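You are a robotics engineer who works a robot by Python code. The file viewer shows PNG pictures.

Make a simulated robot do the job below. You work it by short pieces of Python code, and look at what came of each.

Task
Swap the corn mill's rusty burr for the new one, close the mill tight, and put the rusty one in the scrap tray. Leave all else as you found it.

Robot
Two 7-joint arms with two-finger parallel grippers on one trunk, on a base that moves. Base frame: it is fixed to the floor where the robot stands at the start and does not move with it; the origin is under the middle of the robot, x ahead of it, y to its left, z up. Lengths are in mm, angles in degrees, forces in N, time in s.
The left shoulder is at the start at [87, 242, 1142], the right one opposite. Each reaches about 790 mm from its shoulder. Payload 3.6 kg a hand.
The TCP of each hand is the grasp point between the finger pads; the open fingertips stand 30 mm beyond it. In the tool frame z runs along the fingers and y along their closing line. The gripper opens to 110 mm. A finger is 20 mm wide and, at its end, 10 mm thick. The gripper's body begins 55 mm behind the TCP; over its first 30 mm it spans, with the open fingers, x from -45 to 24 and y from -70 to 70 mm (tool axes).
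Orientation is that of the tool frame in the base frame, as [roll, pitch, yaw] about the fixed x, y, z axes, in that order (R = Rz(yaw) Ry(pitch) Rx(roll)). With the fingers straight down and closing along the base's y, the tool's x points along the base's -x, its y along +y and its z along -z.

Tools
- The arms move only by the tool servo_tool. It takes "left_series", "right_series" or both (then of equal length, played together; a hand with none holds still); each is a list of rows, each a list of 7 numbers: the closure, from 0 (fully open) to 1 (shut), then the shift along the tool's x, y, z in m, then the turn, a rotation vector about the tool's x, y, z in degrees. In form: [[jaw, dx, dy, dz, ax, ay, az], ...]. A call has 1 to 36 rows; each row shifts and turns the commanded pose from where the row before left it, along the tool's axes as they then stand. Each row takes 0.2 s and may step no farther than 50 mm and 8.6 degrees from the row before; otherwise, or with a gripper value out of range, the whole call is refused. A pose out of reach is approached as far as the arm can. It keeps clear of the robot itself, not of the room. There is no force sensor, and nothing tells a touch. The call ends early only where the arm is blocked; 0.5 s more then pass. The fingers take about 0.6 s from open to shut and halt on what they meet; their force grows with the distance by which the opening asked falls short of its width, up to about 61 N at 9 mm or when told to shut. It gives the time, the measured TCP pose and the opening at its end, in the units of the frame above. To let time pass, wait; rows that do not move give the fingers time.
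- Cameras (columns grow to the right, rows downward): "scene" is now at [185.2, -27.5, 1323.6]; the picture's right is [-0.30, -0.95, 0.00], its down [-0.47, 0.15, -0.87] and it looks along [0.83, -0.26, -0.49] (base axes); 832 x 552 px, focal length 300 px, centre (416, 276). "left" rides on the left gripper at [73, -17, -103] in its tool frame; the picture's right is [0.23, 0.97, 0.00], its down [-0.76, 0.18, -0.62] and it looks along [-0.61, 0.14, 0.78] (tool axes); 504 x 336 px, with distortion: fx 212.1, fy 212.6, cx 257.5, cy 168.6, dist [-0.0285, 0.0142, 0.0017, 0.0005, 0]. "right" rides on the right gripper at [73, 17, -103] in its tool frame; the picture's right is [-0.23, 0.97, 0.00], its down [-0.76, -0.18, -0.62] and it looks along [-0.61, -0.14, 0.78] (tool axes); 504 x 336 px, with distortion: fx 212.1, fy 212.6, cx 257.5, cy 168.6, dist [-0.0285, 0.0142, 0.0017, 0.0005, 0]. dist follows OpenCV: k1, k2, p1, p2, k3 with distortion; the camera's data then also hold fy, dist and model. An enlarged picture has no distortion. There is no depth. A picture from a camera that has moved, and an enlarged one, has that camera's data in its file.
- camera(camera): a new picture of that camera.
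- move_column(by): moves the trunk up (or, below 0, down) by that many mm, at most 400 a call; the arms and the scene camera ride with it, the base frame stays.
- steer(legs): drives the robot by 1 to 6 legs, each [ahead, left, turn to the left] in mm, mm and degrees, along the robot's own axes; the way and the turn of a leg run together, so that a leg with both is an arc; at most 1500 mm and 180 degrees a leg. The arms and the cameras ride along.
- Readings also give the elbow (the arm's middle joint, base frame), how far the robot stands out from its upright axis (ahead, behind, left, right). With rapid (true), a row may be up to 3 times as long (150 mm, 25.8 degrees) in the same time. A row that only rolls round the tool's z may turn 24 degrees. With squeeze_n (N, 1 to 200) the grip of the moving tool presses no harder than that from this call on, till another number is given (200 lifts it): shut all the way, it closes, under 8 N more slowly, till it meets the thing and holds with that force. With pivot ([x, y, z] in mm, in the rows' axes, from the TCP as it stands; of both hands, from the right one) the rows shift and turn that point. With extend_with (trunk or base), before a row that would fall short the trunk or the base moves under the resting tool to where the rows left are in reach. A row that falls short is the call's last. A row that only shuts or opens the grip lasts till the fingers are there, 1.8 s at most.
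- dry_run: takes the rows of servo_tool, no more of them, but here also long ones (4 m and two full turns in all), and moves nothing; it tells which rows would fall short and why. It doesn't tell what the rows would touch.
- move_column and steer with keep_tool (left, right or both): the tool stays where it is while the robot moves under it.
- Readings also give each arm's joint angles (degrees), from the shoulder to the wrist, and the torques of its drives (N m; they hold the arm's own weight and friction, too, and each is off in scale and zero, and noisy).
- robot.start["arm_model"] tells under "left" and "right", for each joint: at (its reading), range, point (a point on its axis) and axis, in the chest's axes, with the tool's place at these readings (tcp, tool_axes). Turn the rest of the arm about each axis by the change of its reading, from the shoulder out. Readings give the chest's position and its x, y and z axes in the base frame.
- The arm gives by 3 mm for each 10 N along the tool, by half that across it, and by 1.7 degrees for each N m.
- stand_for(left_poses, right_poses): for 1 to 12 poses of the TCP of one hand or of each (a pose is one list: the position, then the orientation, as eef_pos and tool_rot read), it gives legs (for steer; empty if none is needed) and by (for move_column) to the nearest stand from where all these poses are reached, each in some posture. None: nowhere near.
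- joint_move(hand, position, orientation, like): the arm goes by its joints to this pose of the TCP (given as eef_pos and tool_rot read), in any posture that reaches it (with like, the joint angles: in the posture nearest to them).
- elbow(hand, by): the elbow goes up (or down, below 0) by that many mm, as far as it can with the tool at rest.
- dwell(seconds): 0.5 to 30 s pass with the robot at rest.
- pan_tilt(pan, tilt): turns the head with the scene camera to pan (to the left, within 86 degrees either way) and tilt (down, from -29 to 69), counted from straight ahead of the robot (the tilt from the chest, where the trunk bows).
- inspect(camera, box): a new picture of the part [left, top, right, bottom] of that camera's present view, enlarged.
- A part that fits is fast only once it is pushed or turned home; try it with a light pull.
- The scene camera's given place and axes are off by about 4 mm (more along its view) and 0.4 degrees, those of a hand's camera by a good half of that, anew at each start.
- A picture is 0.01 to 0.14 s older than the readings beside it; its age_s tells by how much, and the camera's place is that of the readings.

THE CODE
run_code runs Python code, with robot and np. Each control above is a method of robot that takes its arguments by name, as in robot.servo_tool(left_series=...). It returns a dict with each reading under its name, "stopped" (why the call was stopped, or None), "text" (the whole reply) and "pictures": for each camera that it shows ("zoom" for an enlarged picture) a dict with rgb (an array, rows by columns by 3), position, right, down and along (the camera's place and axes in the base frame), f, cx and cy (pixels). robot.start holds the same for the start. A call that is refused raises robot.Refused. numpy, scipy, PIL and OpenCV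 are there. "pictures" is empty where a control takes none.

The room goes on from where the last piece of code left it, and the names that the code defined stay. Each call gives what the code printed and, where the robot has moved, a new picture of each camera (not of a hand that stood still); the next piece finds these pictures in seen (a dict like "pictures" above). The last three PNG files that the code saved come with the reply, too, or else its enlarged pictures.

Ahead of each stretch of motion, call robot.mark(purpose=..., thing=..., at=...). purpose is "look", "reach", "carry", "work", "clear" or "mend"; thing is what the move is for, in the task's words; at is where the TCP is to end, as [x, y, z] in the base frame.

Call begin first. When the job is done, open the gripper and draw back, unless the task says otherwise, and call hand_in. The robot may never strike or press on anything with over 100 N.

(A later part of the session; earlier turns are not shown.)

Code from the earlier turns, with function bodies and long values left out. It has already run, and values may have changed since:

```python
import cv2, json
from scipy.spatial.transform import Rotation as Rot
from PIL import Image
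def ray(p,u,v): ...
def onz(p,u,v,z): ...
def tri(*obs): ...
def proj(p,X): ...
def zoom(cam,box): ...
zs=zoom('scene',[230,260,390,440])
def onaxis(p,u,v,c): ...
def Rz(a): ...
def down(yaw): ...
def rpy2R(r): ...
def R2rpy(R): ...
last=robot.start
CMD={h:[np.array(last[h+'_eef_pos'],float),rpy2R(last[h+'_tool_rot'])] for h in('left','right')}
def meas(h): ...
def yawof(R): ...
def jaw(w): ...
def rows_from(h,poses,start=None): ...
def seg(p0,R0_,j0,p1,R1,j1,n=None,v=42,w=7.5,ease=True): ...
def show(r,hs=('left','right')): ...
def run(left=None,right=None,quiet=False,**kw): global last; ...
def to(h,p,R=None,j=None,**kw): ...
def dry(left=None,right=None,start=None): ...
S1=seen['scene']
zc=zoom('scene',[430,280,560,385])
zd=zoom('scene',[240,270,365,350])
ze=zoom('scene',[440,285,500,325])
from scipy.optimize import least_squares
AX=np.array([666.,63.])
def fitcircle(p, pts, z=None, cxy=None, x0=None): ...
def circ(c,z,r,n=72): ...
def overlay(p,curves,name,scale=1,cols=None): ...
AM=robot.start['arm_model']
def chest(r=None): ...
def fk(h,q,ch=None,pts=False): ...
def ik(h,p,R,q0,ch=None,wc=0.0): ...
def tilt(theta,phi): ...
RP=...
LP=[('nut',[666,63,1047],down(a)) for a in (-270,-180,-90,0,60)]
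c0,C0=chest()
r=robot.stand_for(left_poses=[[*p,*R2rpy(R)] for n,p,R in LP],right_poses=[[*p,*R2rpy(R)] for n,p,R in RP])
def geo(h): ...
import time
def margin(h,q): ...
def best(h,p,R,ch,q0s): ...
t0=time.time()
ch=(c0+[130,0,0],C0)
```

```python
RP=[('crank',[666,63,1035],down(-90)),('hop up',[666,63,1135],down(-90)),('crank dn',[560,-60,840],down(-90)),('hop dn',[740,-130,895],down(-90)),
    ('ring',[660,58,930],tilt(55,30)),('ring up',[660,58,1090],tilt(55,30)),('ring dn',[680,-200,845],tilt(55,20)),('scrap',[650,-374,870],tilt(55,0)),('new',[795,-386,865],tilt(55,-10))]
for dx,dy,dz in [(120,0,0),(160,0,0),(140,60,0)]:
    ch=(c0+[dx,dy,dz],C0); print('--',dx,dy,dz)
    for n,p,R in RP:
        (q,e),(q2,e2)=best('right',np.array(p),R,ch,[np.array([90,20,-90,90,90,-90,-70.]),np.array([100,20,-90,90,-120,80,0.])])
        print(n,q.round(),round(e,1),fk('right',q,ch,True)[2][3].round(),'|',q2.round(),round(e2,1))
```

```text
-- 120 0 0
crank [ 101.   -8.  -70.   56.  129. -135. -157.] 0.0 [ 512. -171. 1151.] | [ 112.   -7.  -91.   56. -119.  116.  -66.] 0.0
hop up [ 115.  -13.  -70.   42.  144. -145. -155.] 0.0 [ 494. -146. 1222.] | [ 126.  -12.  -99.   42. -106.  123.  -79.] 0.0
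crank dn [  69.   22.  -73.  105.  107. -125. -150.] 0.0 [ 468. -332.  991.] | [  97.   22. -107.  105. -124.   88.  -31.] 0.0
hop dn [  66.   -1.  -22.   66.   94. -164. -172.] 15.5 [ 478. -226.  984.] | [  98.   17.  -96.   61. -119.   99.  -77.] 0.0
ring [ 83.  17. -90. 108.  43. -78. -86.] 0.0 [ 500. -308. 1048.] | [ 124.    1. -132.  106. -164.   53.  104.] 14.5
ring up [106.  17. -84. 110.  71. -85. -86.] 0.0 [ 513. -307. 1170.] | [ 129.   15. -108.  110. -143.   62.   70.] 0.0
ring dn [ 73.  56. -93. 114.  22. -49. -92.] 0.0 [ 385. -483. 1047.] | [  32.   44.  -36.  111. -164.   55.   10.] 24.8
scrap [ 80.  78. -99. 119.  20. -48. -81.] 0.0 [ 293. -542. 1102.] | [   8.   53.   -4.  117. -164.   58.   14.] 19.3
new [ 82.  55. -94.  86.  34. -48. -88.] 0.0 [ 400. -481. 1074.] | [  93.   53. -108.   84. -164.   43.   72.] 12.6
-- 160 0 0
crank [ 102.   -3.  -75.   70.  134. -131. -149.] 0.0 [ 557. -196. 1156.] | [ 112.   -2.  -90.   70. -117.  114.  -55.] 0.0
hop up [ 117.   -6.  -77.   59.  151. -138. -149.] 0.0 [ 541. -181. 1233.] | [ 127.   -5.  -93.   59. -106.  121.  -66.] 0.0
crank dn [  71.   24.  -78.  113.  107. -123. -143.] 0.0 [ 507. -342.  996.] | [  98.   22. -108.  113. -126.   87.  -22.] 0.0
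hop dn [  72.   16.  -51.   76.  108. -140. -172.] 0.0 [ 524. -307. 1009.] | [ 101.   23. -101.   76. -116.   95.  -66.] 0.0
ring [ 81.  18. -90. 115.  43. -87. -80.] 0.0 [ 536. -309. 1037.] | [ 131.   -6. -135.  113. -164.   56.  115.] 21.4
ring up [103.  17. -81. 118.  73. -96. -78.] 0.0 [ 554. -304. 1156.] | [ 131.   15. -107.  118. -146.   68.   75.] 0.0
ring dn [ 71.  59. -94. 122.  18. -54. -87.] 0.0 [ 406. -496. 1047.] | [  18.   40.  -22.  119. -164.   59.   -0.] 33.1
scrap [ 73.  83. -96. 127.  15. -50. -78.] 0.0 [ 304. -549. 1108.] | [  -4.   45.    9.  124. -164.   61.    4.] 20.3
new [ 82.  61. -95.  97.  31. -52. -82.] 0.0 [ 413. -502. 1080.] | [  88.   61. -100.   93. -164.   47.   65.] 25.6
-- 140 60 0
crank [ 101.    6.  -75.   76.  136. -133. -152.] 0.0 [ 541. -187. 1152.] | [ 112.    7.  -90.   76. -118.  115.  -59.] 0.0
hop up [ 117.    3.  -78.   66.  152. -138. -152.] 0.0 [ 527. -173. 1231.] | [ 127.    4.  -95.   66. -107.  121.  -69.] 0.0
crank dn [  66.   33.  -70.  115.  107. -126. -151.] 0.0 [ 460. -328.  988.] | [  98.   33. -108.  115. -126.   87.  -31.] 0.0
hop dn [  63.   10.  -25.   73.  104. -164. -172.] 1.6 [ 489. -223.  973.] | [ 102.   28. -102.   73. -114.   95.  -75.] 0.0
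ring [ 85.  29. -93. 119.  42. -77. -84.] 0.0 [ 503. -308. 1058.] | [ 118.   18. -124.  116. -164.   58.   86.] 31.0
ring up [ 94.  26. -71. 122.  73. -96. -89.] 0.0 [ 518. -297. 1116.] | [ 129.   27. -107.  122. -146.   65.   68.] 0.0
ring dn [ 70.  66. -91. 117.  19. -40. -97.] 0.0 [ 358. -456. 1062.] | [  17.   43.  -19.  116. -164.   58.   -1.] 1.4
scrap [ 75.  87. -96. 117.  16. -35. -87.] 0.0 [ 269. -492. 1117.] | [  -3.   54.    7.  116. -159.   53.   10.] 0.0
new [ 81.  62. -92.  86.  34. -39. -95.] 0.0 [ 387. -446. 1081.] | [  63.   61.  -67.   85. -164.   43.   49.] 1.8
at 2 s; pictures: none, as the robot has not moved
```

```python
RP=[('crank',[666,63,1035],down(-90)),('hop up',[666,63,1135],down(-90)),('crank dn',[560,-30,840],down(-90)),('hop dn',[680,-130,895],down(-90)),
    ('ring',[660,55,935],tilt(45,55)),('ring up',[660,55,1090],tilt(45,55)),('ring dn',[590,-240,845],tilt(45,55)),('scrap',[645,-384,870],tilt(45,35)),('scrap',[645,-384,870],tilt(45,55)),('new',[795,-386,865],tilt(45,10)),('new',[795,-386,865],tilt(45,25))]
for dx,dy,dz in [(120,0,0),(130,30,0)]:
    ch=(c0+[dx,dy,dz],C0); print('--',dx,dy,dz)
    for n,p,R in RP:
        (q,e),=best('right',np.array(p),R,ch,[np.array([100,20,-90,90,-120,60,0.])])
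        print(n,q.round(),round(e,1),fk('right',q,ch,True)[2][3].round())
    for n,p,R in LP:
        (q,e),=best('left',np.array(p),R,ch,[np.array([110,20,-90,90,140,-110,0.])])
        print(n,q.round(),round(e,1),fk('left',q,ch,True)[2][3].round())
zg=zoom('scene',[300,200,530,290])
```

```text
-- 120 0 0
crank [ 112.   -7.  -90.   56. -119.  116.  -66.] 0.0 [ 509. -178. 1197.]
hop up [ 126.  -12.  -99.   42. -106.  123.  -79.] 0.0 [ 480. -150. 1265.]
crank dn [  97.   16. -106.  101. -123.   89.  -30.] 0.0 [ 514. -304. 1111.]
hop dn [ 102.   25. -102.   83. -116.   94.  -61.] 0.0 [ 502. -351. 1140.]
ring [ 103.   20. -106.  101. -133.   43.   33.] 0.0 [ 510. -325. 1144.]
ring up [ 111.   22.  -86.  101. -118.   64.   13.] 0.0 [ 504. -332. 1193.]
ring dn [  79.   73.  -97.  118. -106.   28.  -21.] 0.0 [ 318. -532. 1092.]
scrap [ 82.  81. -94. 104. -89.  29. -30.] 0.0 [ 281. -546. 1113.]
scrap [ 70.  77. -78.  92. -69.  50. -76.] 0.0 [ 297. -540. 1095.]
new [  91.   56. -101.   77. -119.   31.   19.] 0.0 [ 402. -485. 1100.]
new [ 78.  55. -80.  70. -95.  39. -29.] 0.0 [ 395. -483. 1068.]
nut [ 102.   15.  -73.   79.  139. -136. -156.] 0.0 [ 516.  296. 1155.]
nut [ 110.   17.  -86.   79.  139. -122.  -75.] 0.0 [ 511.  303. 1192.]
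nut [ 110.   17.  -86.   79.  139. -122.   15.] 0.0 [ 511.  303. 1192.]
nut [ 112.   17.  -89.   79.  140. -118.  102.] 0.0 [ 509.  303. 1202.]
nut [ 123.   15. -106.   79.  145. -103.  151.] 0.0 [ 496.  297. 1250.]
-- 130 30 0
crank [ 112.    1.  -90.   67. -118.  115.  -62.] 0.0 [ 524. -188. 1199.]
hop up [ 126.   -3.  -96.   56. -107.  122.  -73.] 0.0 [ 499. -167. 1271.]
crank dn [  98.   22. -107.  107. -124.   87.  -29.] 0.0 [ 517. -303. 1116.]
hop dn [ 102.   31. -102.   88. -117.   94.  -62.] 0.0 [ 500. -349. 1141.]
ring [ 102.   26. -105.  107. -134.   44.   32.] 0.0 [ 510. -326. 1141.]
ring up [ 109.   27.  -85.  106. -119.   66.   12.] 0.0 [ 504. -331. 1186.]
ring dn [ 77.  77. -95. 117. -96.  28. -33.] 0.0 [ 304. -511. 1099.]
scrap [ 81.  84. -94. 101. -78.  30. -43.] 0.0 [ 275. -520. 1118.]
scrap [ 71.  79. -80.  89. -64.  52. -84.] 0.0 [ 296. -514. 1102.]
new [  84.   60.  -91.   77. -115.   33.    8.] 0.0 [ 393. -467. 1087.]
new [ 77.  58. -79.  68. -89.  40. -37.] 0.0 [ 393. -462. 1070.]
nut [ 103.   11.  -74.   78.  138. -135. -153.] 0.0 [ 529.  305. 1158.]
nut [ 110.   13.  -85.   78.  139. -122.  -72.] 0.0 [ 524.  311. 1192.]
nut [ 110.   13.  -85.   78.  139. -122.   18.] 0.0 [ 524.  311. 1192.]
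nut [ 113.   13.  -91.   78.  140. -116.  104.] 0.0 [ 521.  312. 1208.]
nut [ 124.   11. -106.   78.  146. -102.  154.] 0.0 [ 508.  305. 1254.]
at 2 s; pictures: 021_zoom.png
```

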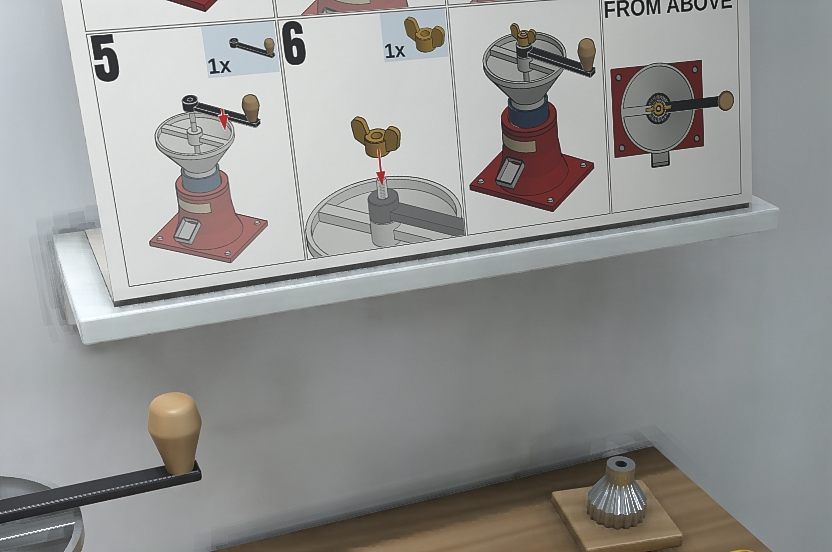

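```python
robot.mark(purpose='reach',thing='wing nut of the corn mill',at=[535,262,1132])
r=robot.steer(legs=[[135,20,0]]); last=r
for h in CMD: CMD[h]=list(meas(h))
show(r)
```

```text
t 4.7 stopped None
left [ 534.2  261.9 1131.1] rot [180.0, 0.0, -180.0] yaw 0.0 w 109.9 cmd [ 534.2  261.9 1131.1] 0.0
   q [132.7, 55.7, -91.9, 117.9, 164.0, -129.0, 111.4] tq [10.94, -3.13, 5.17, -1.97, 0.04, -0.04, 0.12] elb [393.5, 501.4, 1242.4]
right [ 533.4 -355.9 1016.7] rot [179.9, -0.1, -179.9] yaw 0.1 w 110.0 cmd [ 533.4 -355.9 1016.7] 0.1
   q [161.8, 74.1, -145.3, 121.8, -108.8, 104.8, -173.2] tq [9.01, -8.05, 6.61, -1.92, -0.02, -0.03, 0.05] elb [292.4, -521.2, 1217.4]
chest [204.6, 20.3, 1144.0] base [134.7, 20.1, -0.1]
at 5 s; pictures: scene, right, left
```

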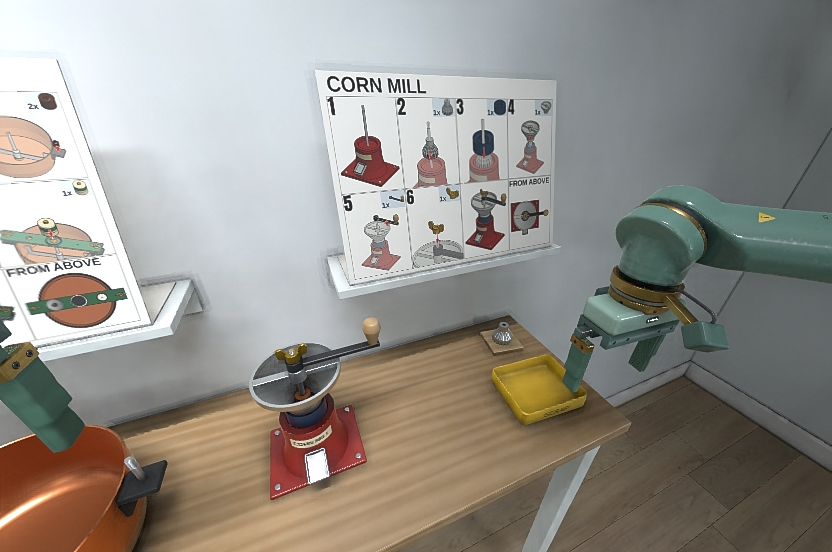

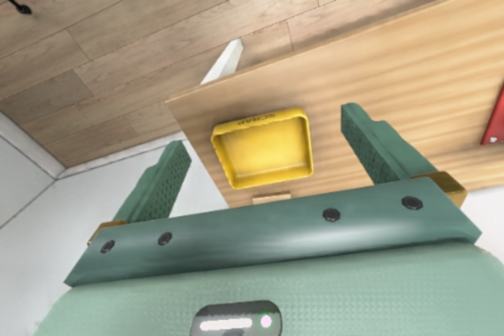

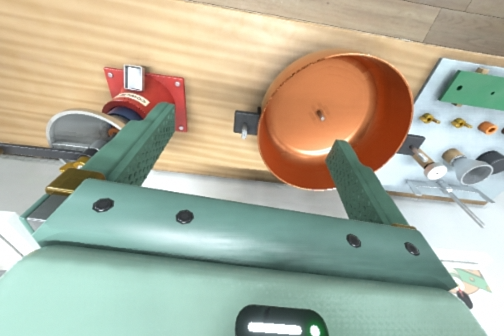

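```python
S2=seen['scene'];L2=seen['left'];R2=seen['right']
z1=zoom('scene',[245,310,385,410]); z2=zoom('scene',[245,385,395,505]); z3=zoom('left',[35,55,200,185])
print('ledge FL top',tri((zg,80,323),(S2,337,290)),'FR top',tri((zg,779,210),(S2,561,246)))
print('ledge2 FR',tri((S1,189,278),(S2,172,323)))
print('table corner',tri((S1,570,373),(S2,630,422),(R2,166,101)))
print('tray',tri((S2,523,415),(R2,306,111)))
```

```text
ledge FL top (array([ 772.8,   -9.9, 1054.1]), [0.3, 0.3]) FR top (array([ 783.4, -472.7, 1068.8]), [1.2, 1.2])
ledge2 FR (array([ 728.5,  210.1, 1068.6]), [0.4, 0.4])
table corner (array([ 544.1, -504.4,  800.7]), [1.4, 1.0, 1.8])
tray (array([ 596. , -298. ,  837.2]), [1.5, 1.5])
at 5 s; pictures: 024_zoom.png, 025_zoom.png, 026_zoom.png
```

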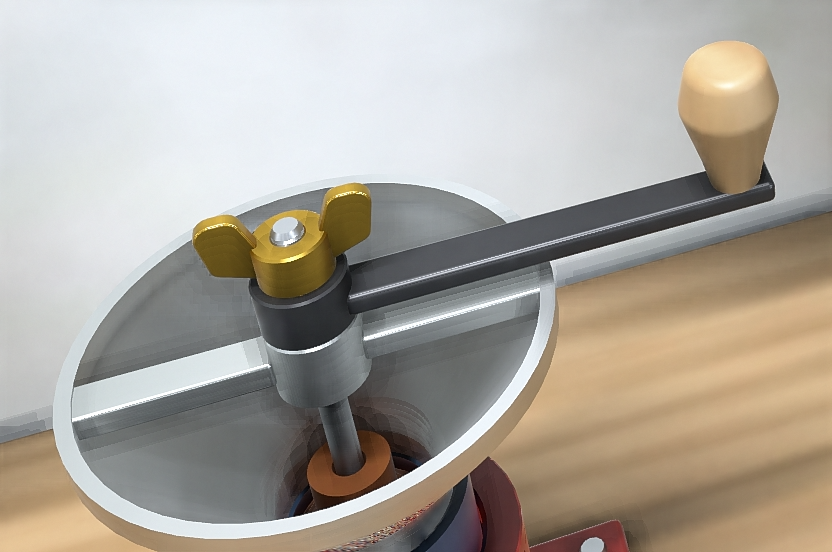

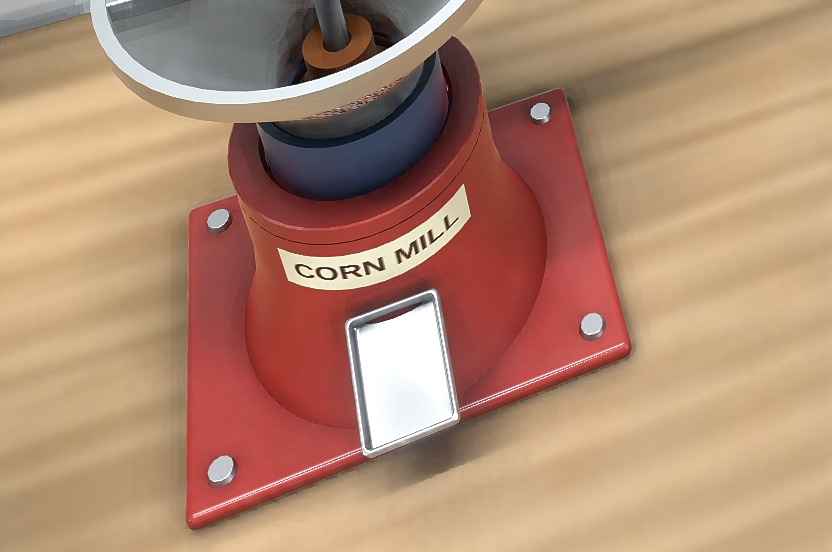

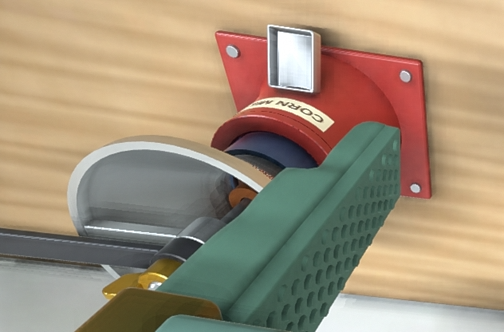

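```python
scr=[tri((z2,221,469),(z3,405,76)),tri((z2,219,219),(z3,415,188)),tri((z2,592,324),(z3,232,52))]
for s in scr: print(s)
zz=np.mean([s[0][2] for s in scr]); Q=np.array([onz(z2,u,v,zz) for u,v in [(221,469),(219,219),(592,324),(540,112)]]); print(Q,Q.mean(0))
print('tip',tri((z1,286,225),(zd,286,214),(z3,156,287)), onaxis(z1,286,225,Q.mean(0)))
A2=Q.mean(0)[:2]
print('hopper rim',fitcircle(z1,[(54,420),(100,310),(230,538),(120,516),(400,490),(520,385),(556,290),(400,175),(280,190)],cxy=A2,x0=[990,60]))
print('nut top',fitcircle(z1,[(252,250),(268,261),(290,260),(310,250),(323,232),(290,209)],cxy=A2,x0=[1025,10]))
print('nut bot',fitcircle(z1,[(259,285),(275,297),(298,297),(320,286),(334,266)],cxy=A2,x0=[1015,10]))
print('crank hub top',fitcircle(z1,[(249,287),(268,305),(295,306),(325,295),(346,268)],cxy=A2,x0=[1015,12]))
print('crank hub bot',fitcircle(z1,[(264,338),(280,349),(305,350),(335,337),(354,316)],cxy=A2,x0=[1000,12]))
print('hopper hub bot',fitcircle(z1,[(278,392),(298,406),(325,405),(352,393),(370,368)],cxy=A2,x0=[985,12]))
print('burr top',fitcircle(z1,[(307,470),(325,494),(350,495),(378,480),(390,452),(372,431)],cxy=A2,x0=[945,11]))
print('ring top',fitcircle(z2,[(258,125),(285,144),(320,148),(370,137),(410,110),(436,70)],cxy=A2,x0=[930,30]))
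print('body top',fitcircle(z2,[(229,160),(250,208),(320,229),(400,210),(455,160),(481,100)],cxy=A2,x0=[910,40]))
print('wing tips',tri((z1,205,222),(zd,205,207)),tri((z1,362,186),(zd,358,179)))
for zz in (1037,1040,1043): print(onz(z1,205,222,zz),onz(z1,362,186,zz))
print('arm top edge',onz(z1,352,291,1012),onz(z1,772,182,1012),onz(z1,350,264,1012),onz(z1,706,172,1012))
```

```text
(array([618.6, 122. , 814.2]), [0.8, 0.8])
(array([713.8, 130.2, 814.7]), [0.9, 0.9])
(array([629.6,  -3.2, 814.5]), [1.1, 1.1])
[[617.5 122.1 814.4]
 [712.9 130.3 814.4]
 [628.4  -2.9 814.4]
 [723.6   5.6 814.4]] [670.6  63.8 814.4]
tip (array([ 671.4,   63.5, 1028.6]), [0.1, 0.2, 0.1]) [ 670.7   63.4 1029. ]
hopper rim (array([991.3,  61.3]), np.float64(0.9752705226411038))
nut top (array([1026. ,    9.2]), np.float64(0.6641561359906749))
nut bot (array([1013.2,    9.1]), np.float64(0.1596493173600777))
crank hub top (array([1012.6,   11.7]), np.float64(0.435328768193445))
crank hub bot (array([997.5,  11.6]), np.float64(0.11315438473295458))
hopper hub bot (array([977.1,  11.9]), np.float64(0.24174741534883992))
burr top (array([941.5,  11.1]), np.float64(0.4500687814490174))
ring top (array([927.3,  30.2]), np.float64(0.6904844384165258))
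body top (array([902.5,  41.4]), np.float64(0.7384719891834308))
wing tips (array([ 670.1,   81.2, 1035.5]), [0.3, 0.3]) (array([ 671.2,   44.1, 1036.2]), [0.2, 0.2])
[ 668.3   80.4 1037. ] [ 670.3   43.8 1037. ]
[ 664.6   79.5 1040. ] [ 666.6   43.3 1040. ]
[ 661.    78.6 1043. ] [ 662.9   42.7 1043. ]
arm top edge [ 660.8   50.5 1012. ] [ 668.7  -59.1 1012. ] [ 670.9   51.1 1012. ] [ 678.2  -42.5 1012. ]
at 5 s; pictures: none, as the robot has not moved
```

```python
AX=np.array([671.,63.6])
def segyaw(p0,y0,j0,p1,y1,j1,n,ease=True):
    out=[]
    for k in range(1,n+1):
        s=k/n
        if ease: s=0.45*s+0.55*(3*s*s-2*s**3)
        out.append((np.array(p0,float)+s*(np.array(p1,float)-np.array(p0,float)),down(y0+s*(y1-y0)),j0+s*(j1-j0)))
    return out
tgt=[671,63.6,1085]
pth=segyaw(CMD['left'][0],0,0,tgt,-266,jaw(60),15)
d=dry(left=pth)
print({k:v for k,v in d.items() if k!='text'})
```

```text
every row is in reach
{'stopped': None, 'every row is in reach': '', 'pictures': {}}
at 5 s; pictures: scene
```

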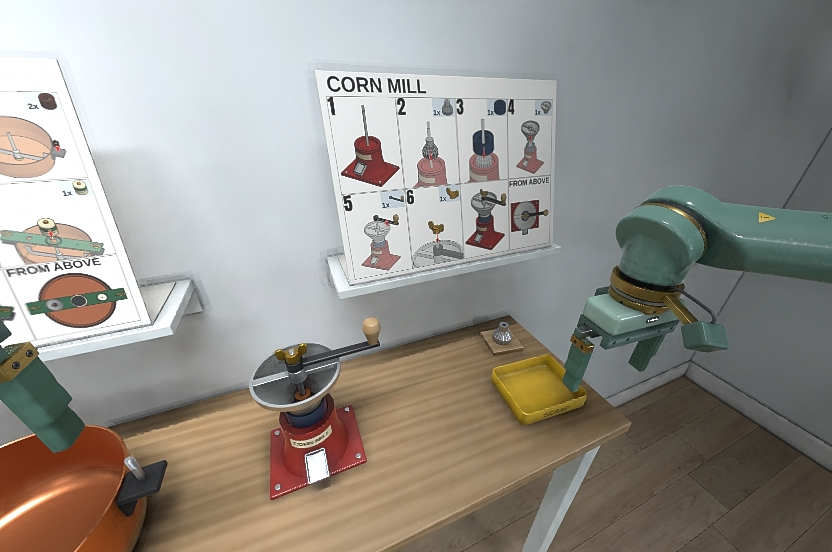

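```python
robot.mark(purpose='reach',thing='wing nut',at=tgt)
try:
    r=run(left=pth)
except robot.Refused as e:
    print('refused',e)
    pth=segyaw(CMD['left'][0],0,0,tgt,-266,jaw(60),32,ease=False); r=run(left=pth)
print(r['text'])
```

```text
refused row 1 steps farther than a row can; nothing moved
t 12.1 stopped None
left [ 672.    64.2 1086.3] rot [179.7, 0.1, -86.1] yaw 93.9 w 60.0 cmd [ 671.    63.6 1085. ] 94.0
   q [104.7, 11.0, -69.4, 75.8, 147.1, -145.9, -142.5] tq [18.06, -0.01, 5.88, 0.62, 0.0, 0.04, 0.09] elb [533.4, 294.1, 1170.7]
chest [204.9, 20.3, 1144.2] base [134.5, 20.1, -0.1]
t: 12.1
left_eef_pos: [672.0, 64.2, 1086.3]
left_tool_rot: [179.7, 0.1, -86.1]
left_gripper_width: 60.0
left_joint angles: [104.7, 11.0, -69.4, 75.8, 147.1, -145.9, -142.5]
left_joint torques: [18.06, -0.01, 5.88, 0.62, 0.0, 0.04, 0.09]
left_elbow: [533.4, 294.1, 1170.7]
right_eef_pos: [533.7, -355.8, 1016.5]
right_tool_rot: [179.9, -0.1, -179.9]
right_gripper_width: 110.0
right_joint angles: [161.9, 74.1, -145.5, 121.8, -108.7, 104.7, -173.2]
right_joint torques: [8.97, -8.16, 6.69, -1.94, 0.01, 0.04, 0.03]
right_elbow: [290.3, -517.2, 1219.8]
left joints allow a turn about the tool's z of: [40.0, -360.0]
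trunk travel left (down, up): [-257.0, 506.0]
robot x, y, heading: [134.5, 20.1, -0.1]
stands out: [596.0, 300.0, 348.0, 611.0]
chest position: [204.9, 20.3, 1144.2]
chest axes: [[0.982, -0.0002, -0.189], [0.0002, 1.0, 0.0001], [0.189, -0.0001, 0.982]]
head pan, tilt: [-17.5, 29.2]
at 12 s; pictures: scene, left
```

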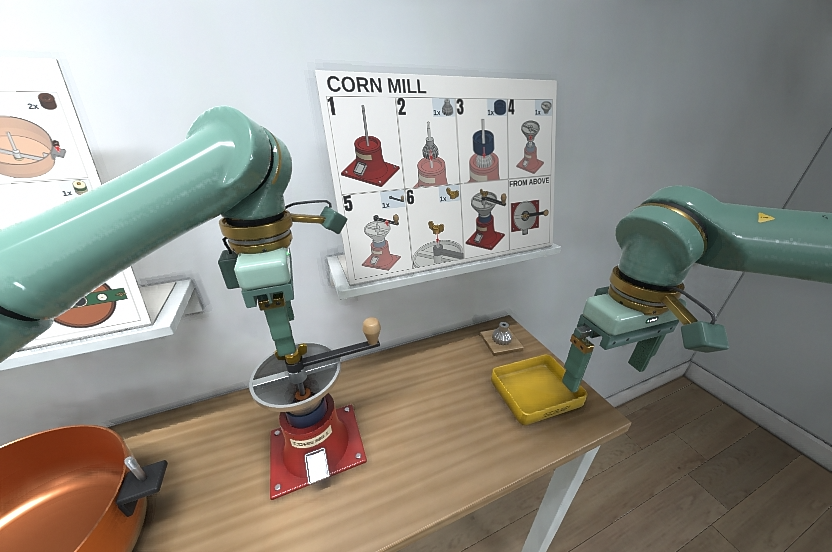

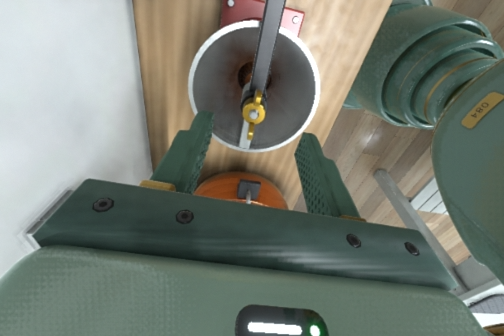

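```python
def toolpts(h,P):
    p,R=meas(h); return np.array(P,float)@R.T+p
def fingers(h,w=None):
    w=(w if w is not None else last[h+'_gripper_width'])/2
    return [toolpts(h,[[-10,s*w,-10],[-10,s*w,30],[10,s*w,30],[10,s*w,-10]]) for s in(1,-1)]
y1=zoom('left',[180,70,330,170]); y2=zoom('scene',[245,300,345,400])
overlay(y1,fingers('left')+[circ(AX,1026,9.2),circ(AX,1028.8,2.7),circ(AX,991.3,61.3)],'o1.png',2)
overlay(y2,fingers('left')+[circ(AX,1026,9.2),circ(AX,1028.8,2.7),circ(AX,991.3,61.3)],'o2.png',1)
Image.fromarray(y1['rgb']).resize((1008,672),Image.BICUBIC).save('o3.png')
```

```text
at 12 s; pictures: o1.png, o2.png, o3.png
```

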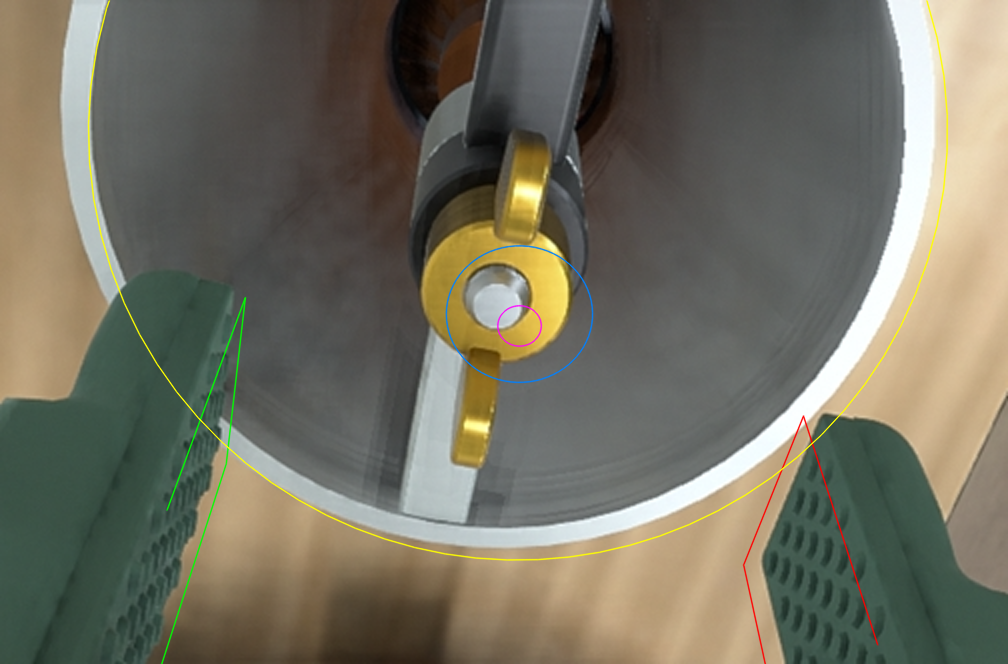

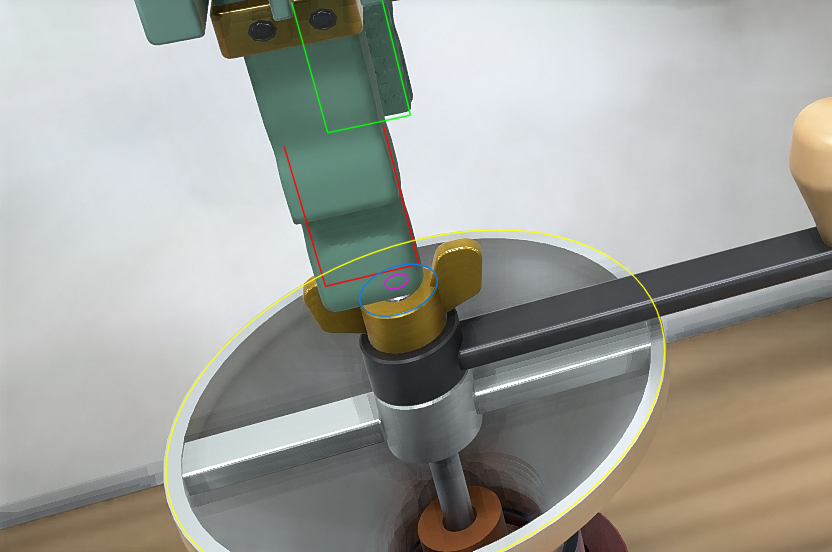

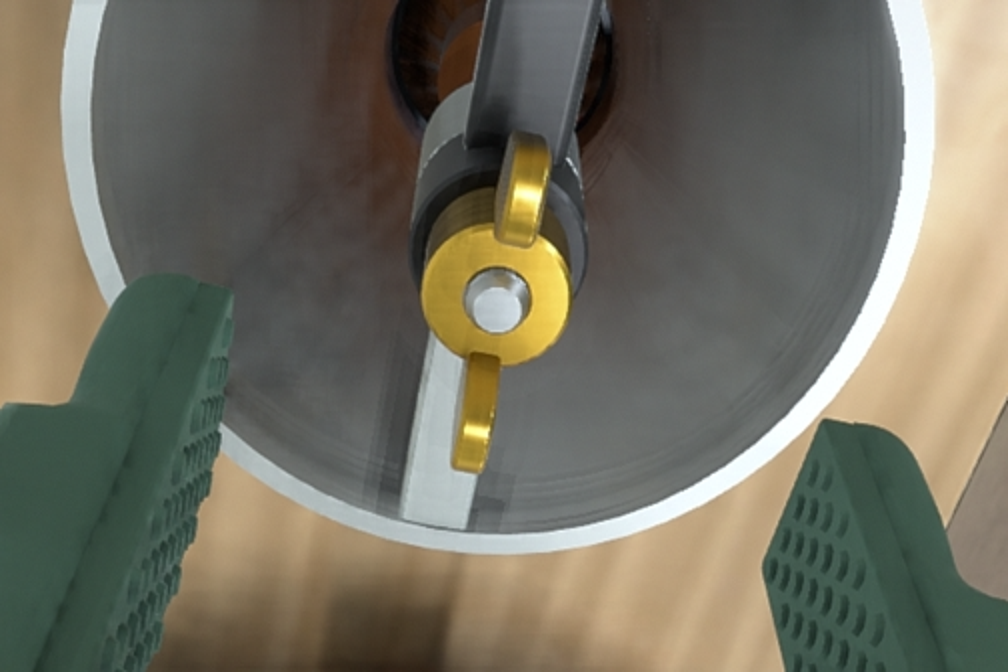

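```python
print(y1['rgb'].shape)
s=lambda u,v:((u+.5)/2-.5,(v+.5)/2-.5)
print('tip',tri((z1,286,225),(y1,*s(494,303))))
print('wing a',tri((z1,345,187),(y1,*s(524,190))),'wing b',tri((z1,218,219),(y1,*s(474,437))))
rim=[s(*a) for a in [(61,100),(72,200),(105,305),(300,503),(400,538),(500,547),(600,535),(700,501),(800,430),(900,280),(935,130)]]
for zz in (985,988,991,994): print(zz,fitcircle(y1,rim,z=zz), fitcircle(z1,[(54,420),(100,310),(230,538),(120,516),(400,490),(520,385),(556,290),(400,175),(280,190)],z=zz))
for zz in (1022,1024,1026,1028): print(zz,onz(y1,*s(494,303),zz+2.8),onz(z1,286,225,zz+2.8))
p,R=meas('left')
def intool(h,X):
    p,R=meas(h); return R.T@(np.array(X)-p)
def ontoolz(h,pic,u,v,zt):
    p,R=meas(h); o,d=ray(pic,u,v); o=R.T@(o-p); d=R.T@d; return o+d*(zt-o[2])/d[2]
for uv in [(233,288),(822,414),(763,560)]: print(ontoolz('left',y1,*s(*uv),30))
print(ontoolz('left',y2,412,112,30))
```

```text
(332, 504, 3)
tip (array([ 674.5,   63.6, 1025.6]), [0.6, 0.6])
wing a (array([ 675.9,   47.3, 1032.5]), [1.4, 1.4]) wing b (array([ 672.7,   78.2, 1033.3]), [0.3, 0.3])
985 (array([673.9,  64.1,  63.7]), np.float64(0.5302305887205065)) (array([677.4,  64.9,  62.5]), np.float64(0.8188463823189025))
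988 (array([674.2,  63. ,  62.8]), np.float64(0.522459743642834)) (array([674.2,  64.3,  62. ]), np.float64(0.8115634344629115))
991 (array([674.5,  61.9,  61.9]), np.float64(0.5146888993053338)) (array([671. ,  63.6,  61.4]), np.float64(0.8042804821857246))
994 (array([674.8,  60.9,  60.9]), np.float64(0.5069180556261585)) (array([667.9,  63. ,  60.9]), np.float64(0.7969975317225533))
1022 [ 674.4   63.4 1024.8] [ 675.8   64.4 1024.8]
1024 [ 674.6   62.5 1026.8] [ 673.4   63.9 1026.8]
1026 [ 674.8   61.6 1028.8] [ 671.    63.4 1028.8]
1028 [ 675.1   60.7 1030.8] [ 668.6   63.  1030.8]
[ 10.7 -31.3  30. ]
[10.6 31.9 30. ]
[-8.9 32.  30. ]
[ 10.5 -31.   30. ]
at 12 s; pictures: none, as the robot has not moved
```

```python
AX=np.array([674.7,64.2]); ZTIP=1025.6
pm,_=meas('left'); OFFL=CMD['left'][0]-pm; print(OFFL)
NUT=np.array([AX[0],AX[1],1042.3])+OFFL
robot.mark(purpose='reach',thing='wing nut',at=list(NUT))
pth=to('left',NUT,down(-266),jaw(34),n=5)
pth+= [(NUT,down(-266),1.0)]
r=run(left=pth)
y1=zoom('left',[190,90,330,200]); y2=zoom('scene',[245,310,345,400])
```

```text
[-1.  -0.6 -1.3]
t 13.9 stopped None
left [ 674.3   63.2 1041.6] rot [180.0, 0.1, -86.0] yaw 94.0 w 16.7 cmd [ 673.7   63.6 1041. ] 94.0
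   q [97.5, 11.5, -67.4, 79.0, 139.0, -143.9, -143.9] tq [17.42, -0.84, 5.34, 0.96, 0.52, 0.05, 0.06] elb [534.7, 296.3, 1133.6]
chest [205.1, 20.2, 1144.2] base [134.5, 20.1, -0.1]
at 14 s; pictures: scene, left, 035_zoom.png, 036_zoom.png
```

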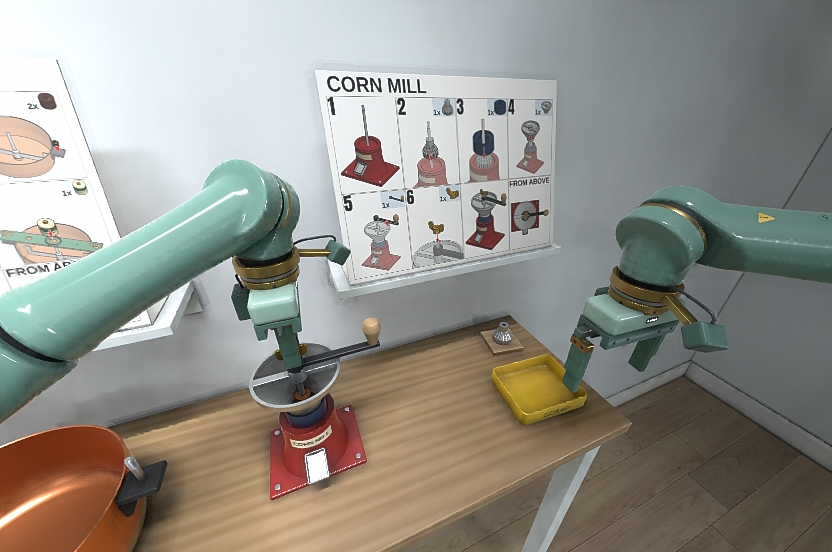

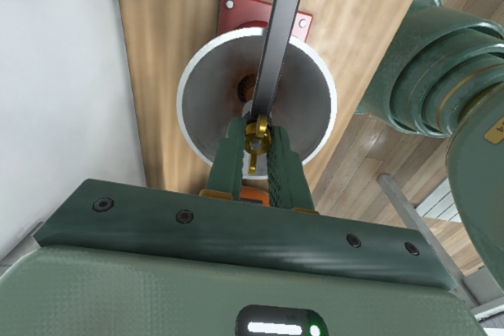

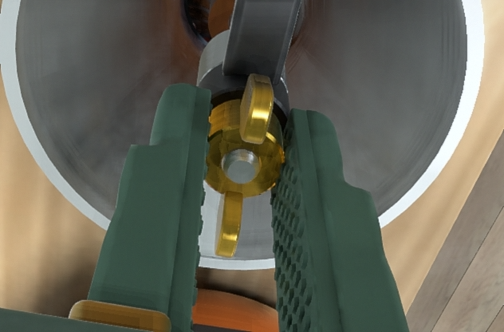

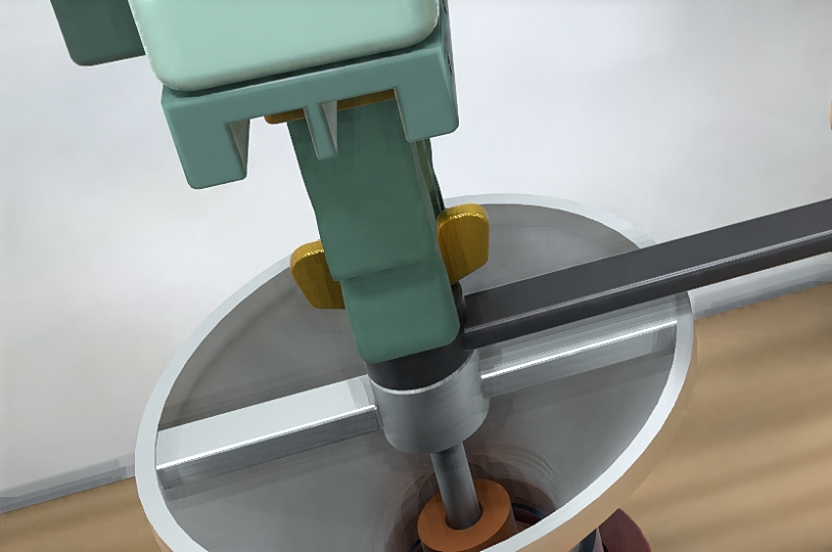

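```python
print('tip in tool',ontoolz('left',y1,238,168,15.7))
NZ0=y1; 
NUT=np.array([674.2,64.2,1041.0])
def spin(h,p0,y0,p1,y1_,j,step=20):
    n=int(np.ceil(abs(y1_-y0)/step)); return segyaw(p0,y0,j,p1,y1_,j,n,ease=False)
robot.mark(purpose='work',thing='wing nut (unscrew)',at=list(NUT+[0,0,0.7]))
pth=segyaw(CMD['left'][0],-266,1,NUT+[0,0,0.7],-176,1,11,ease=False)
r=run(left=pth)
y1=zoom('left',[190,90,330,200]); y2=zoom('scene',[245,310,345,400])
```

```text
tip in tool [ 0.2 -1.5 15.7]
t 16.5 stopped None
left [ 675.6   64.3 1040.9] rot [-180.0, 0.1, 4.3] yaw -175.7 w 16.7 cmd [ 674.2   64.2 1041.7] -176.0
   q [111.0, 14.6, -88.0, 78.9, 139.0, -118.6, -70.6] tq [19.73, 1.64, 6.56, -0.98, -0.13, -0.47, 0.13] elb [529.7, 309.2, 1196.2]
chest [205.1, 19.8, 1144.2] base [134.5, 20.0, -0.1]
at 16 s; pictures: scene, left, 039_zoom.png, 040_zoom.png
```

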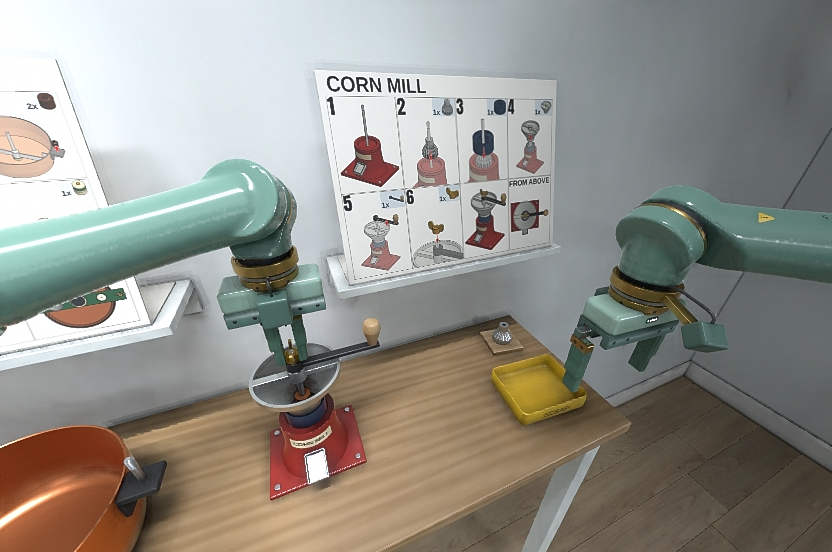

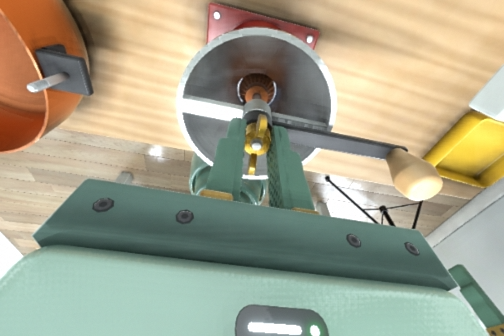

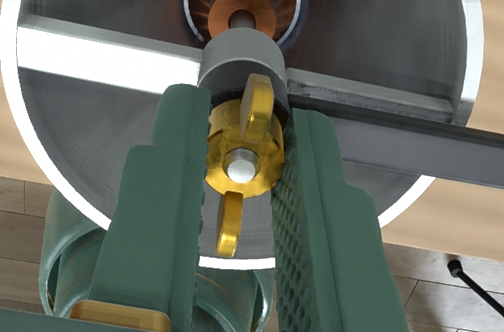

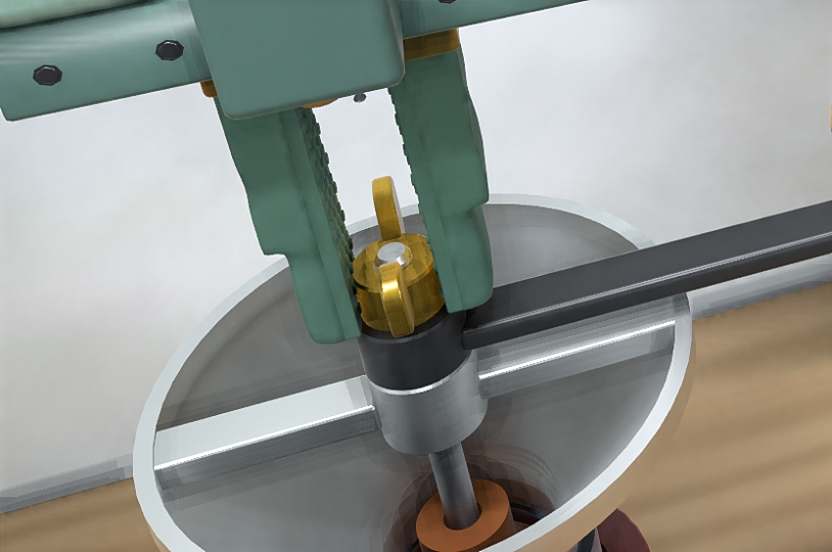

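```python
for ye in (94,):
    pth=spin('left',CMD['left'][0],-176,NUT+[0,0,2],ye,1,step=10); dry(left=pth)
print(last['text'].split('\n')[-8])
```

```text
every row is in reach
right_elbow: [290.3, -517.2, 1219.8]
at 16 s; pictures: scene
```

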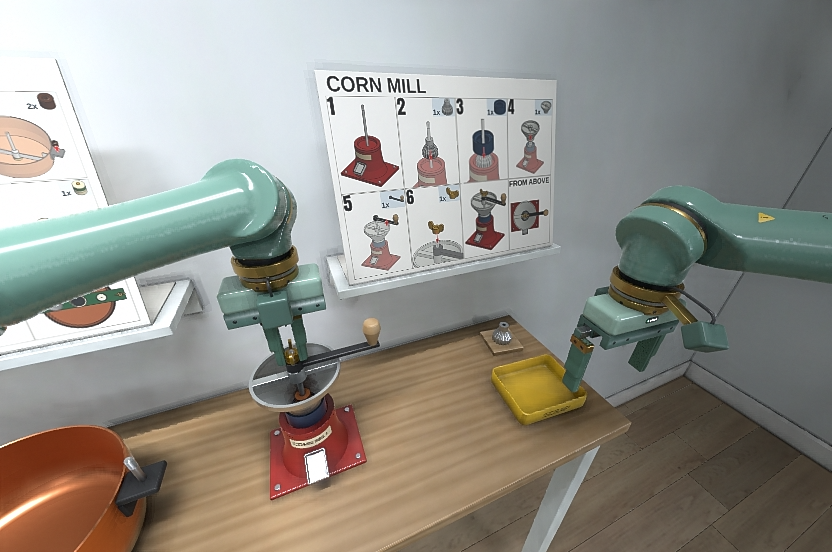

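```python
robot.mark(purpose='work',thing='wing nut (unscrew)',at=list(NUT+[0,0,2]))
pth=spin('left',CMD['left'][0],-176,NUT+[0,0,2],94,1,step=18)
try: r=run(left=pth)
except robot.Refused as e:
    print('refused',e)
    pth=spin('left',CMD['left'][0],-176,NUT+[0,0,2],94,1,step=8.5); r=run(left=pth)
y1=zoom('left',[190,90,330,200]); y2=zoom('scene',[245,310,345,400])
```

```text
t 19.9 stopped None
left [ 674.8   63.4 1042.2] rot [179.9, 0.0, -85.6] yaw 94.4 w 17.0 cmd [ 674.2   64.2 1043. ] 94.0
   q [135.7, 6.9, -126.2, 78.9, 157.0, -85.3, 172.5] tq [20.43, 2.83, 4.44, -6.32, -0.5, -0.24, 0.17] elb [487.5, 276.2, 1302.9]
chest [205.6, 18.9, 1142.3] base [134.5, 20.1, -0.1]
at 20 s; pictures: scene, left, 045_zoom.png, 046_zoom.png
```

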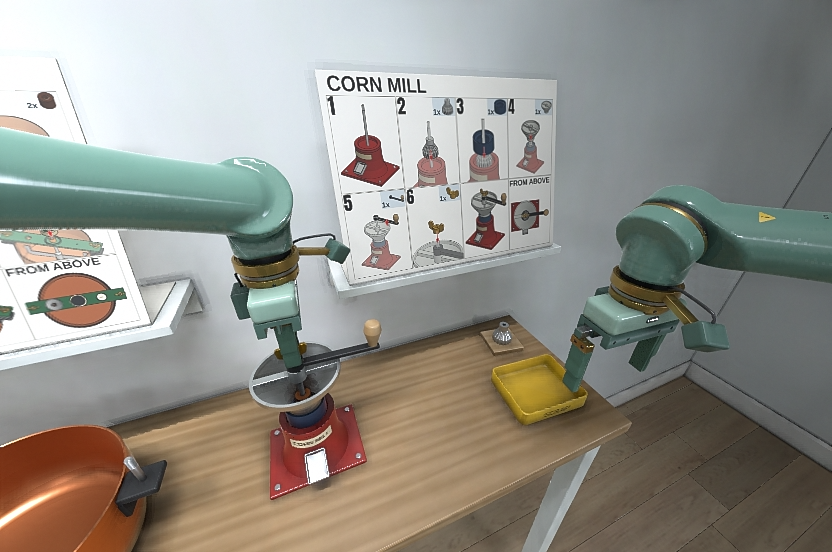

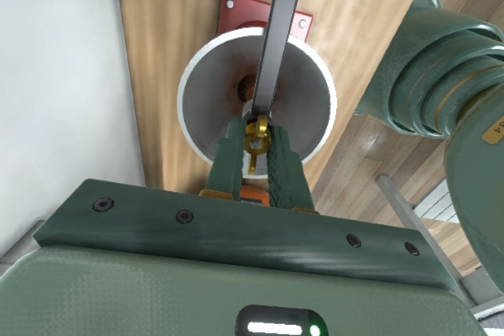

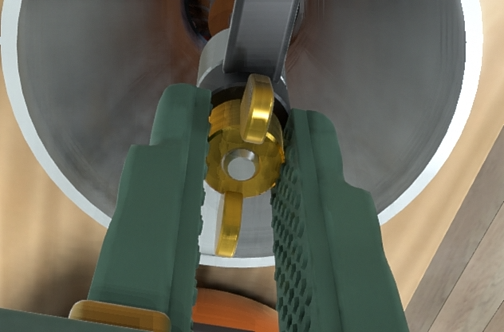

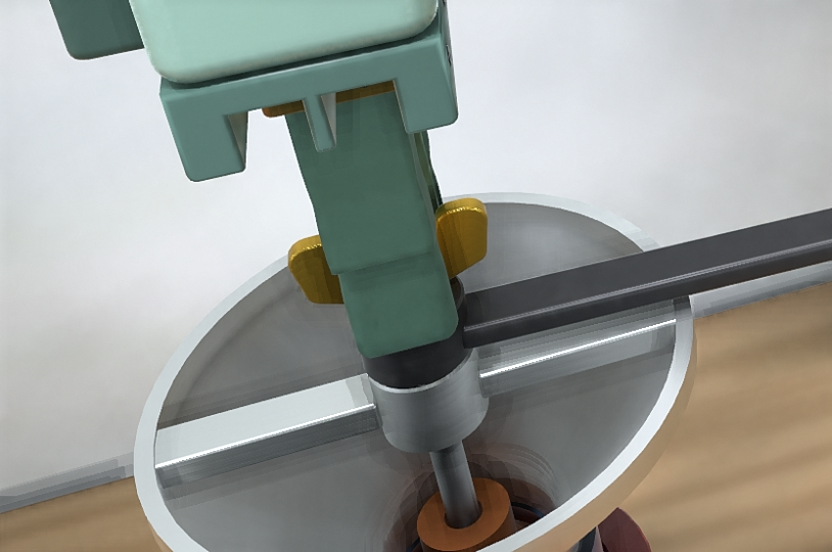

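```python
N1=(y1,y2)
robot.mark(purpose='work',thing='wing nut (light pull)',at=list(NUT+[0,0,5.5]))
r=run(left=to('left',NUT+[0,0,5.5],n=2))
y1=zoom('left',[190,90,330,200]); y2=zoom('scene',[245,310,345,400])
```

```text
t 20.4 stopped None
left [ 674.8   63.4 1042.2] rot [179.9, 0.0, -85.6] yaw 94.4 w 17.0 cmd [ 674.2   64.2 1046.5] 94.0
   q [135.9, 7.0, -126.2, 79.2, 157.0, -85.2, 172.6] tq [23.05, 4.26, 6.08, -6.71, -0.56, -0.37, 0.12] elb [491.3, 271.2, 1304.9]
chest [206.7, 19.4, 1143.7] base [134.5, 20.1, -0.1]
at 20 s; pictures: scene, 049_zoom.png, 050_zoom.png
```

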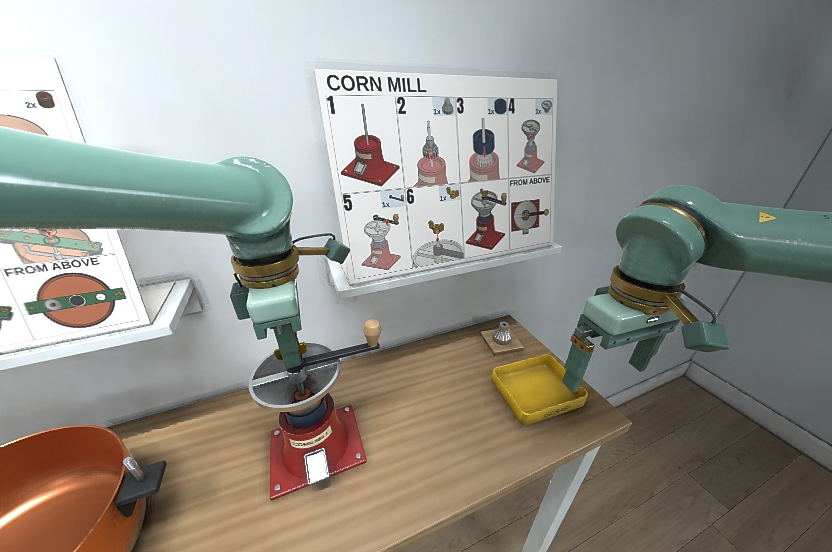

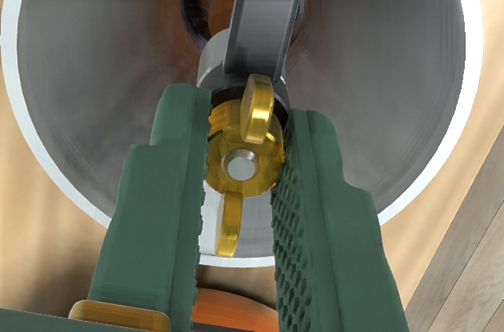

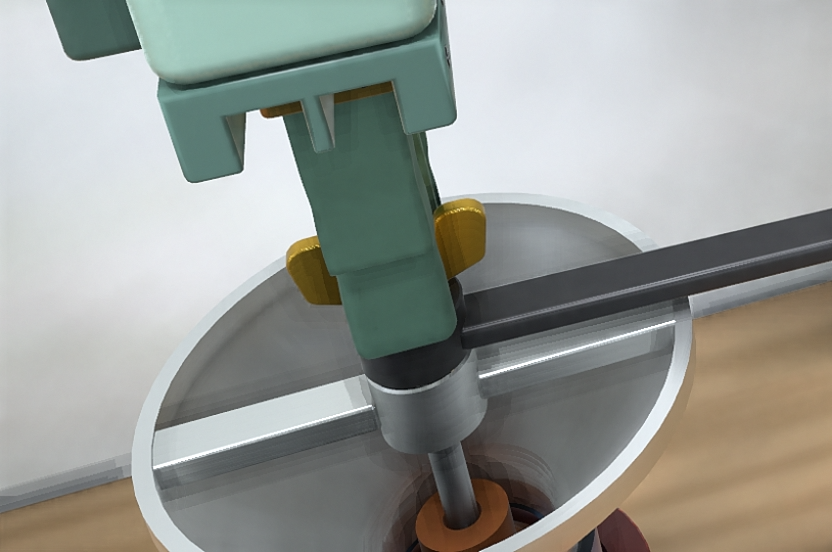

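```python
NXY=np.array([674.6,63.9])
def N(z): return np.array([*NXY,z])
def unscrew_stroke(zg,pitch=1.3,bias=3.0):
    y0=94
    pth=[(N(zg),down(y0),1.0),(N(zg),down(y0),jaw(56))]
    pth+=spin('left',N(zg),94,N(zg),-266,jaw(56),step=23)
    pth+=[(N(zg),down(-266),1.0)]
    run(left=pth,quiet=True); z0=last['left_eef_pos'][2]; w0=last['left_gripper_width']
    if last['stopped']: return
    r=run(left=spin('left',N(zg),-266,N(zg+pitch+bias),94,1,step=20))
    print('gripped at',z0,w0)
robot.mark(purpose='work',thing='wing nut (unscrew)',at=list(N(1046.8)))
unscrew_stroke(1042.5)
y1=zoom('left',[190,90,330,200]); y2=zoom('scene',[245,310,345,400])
```

```text
t 29.5 stopped None
left [ 674.6   65.1 1044.7] rot [179.8, -0.3, -85.8] yaw 94.2 w 17.4 cmd [ 674.6   63.9 1046.8] 94.0
   q [136.9, 6.6, -127.4, 78.8, 158.6, -84.7, 171.0] tq [20.04, 2.85, 3.85, -6.0, -0.65, -0.49, 0.16] elb [487.5, 276.0, 1307.5]
chest [205.7, 19.4, 1142.7] base [134.5, 20.1, -0.1]
gripped at 1044.1 17.4
at 30 s; pictures: scene, 054_zoom.png, 055_zoom.png
```

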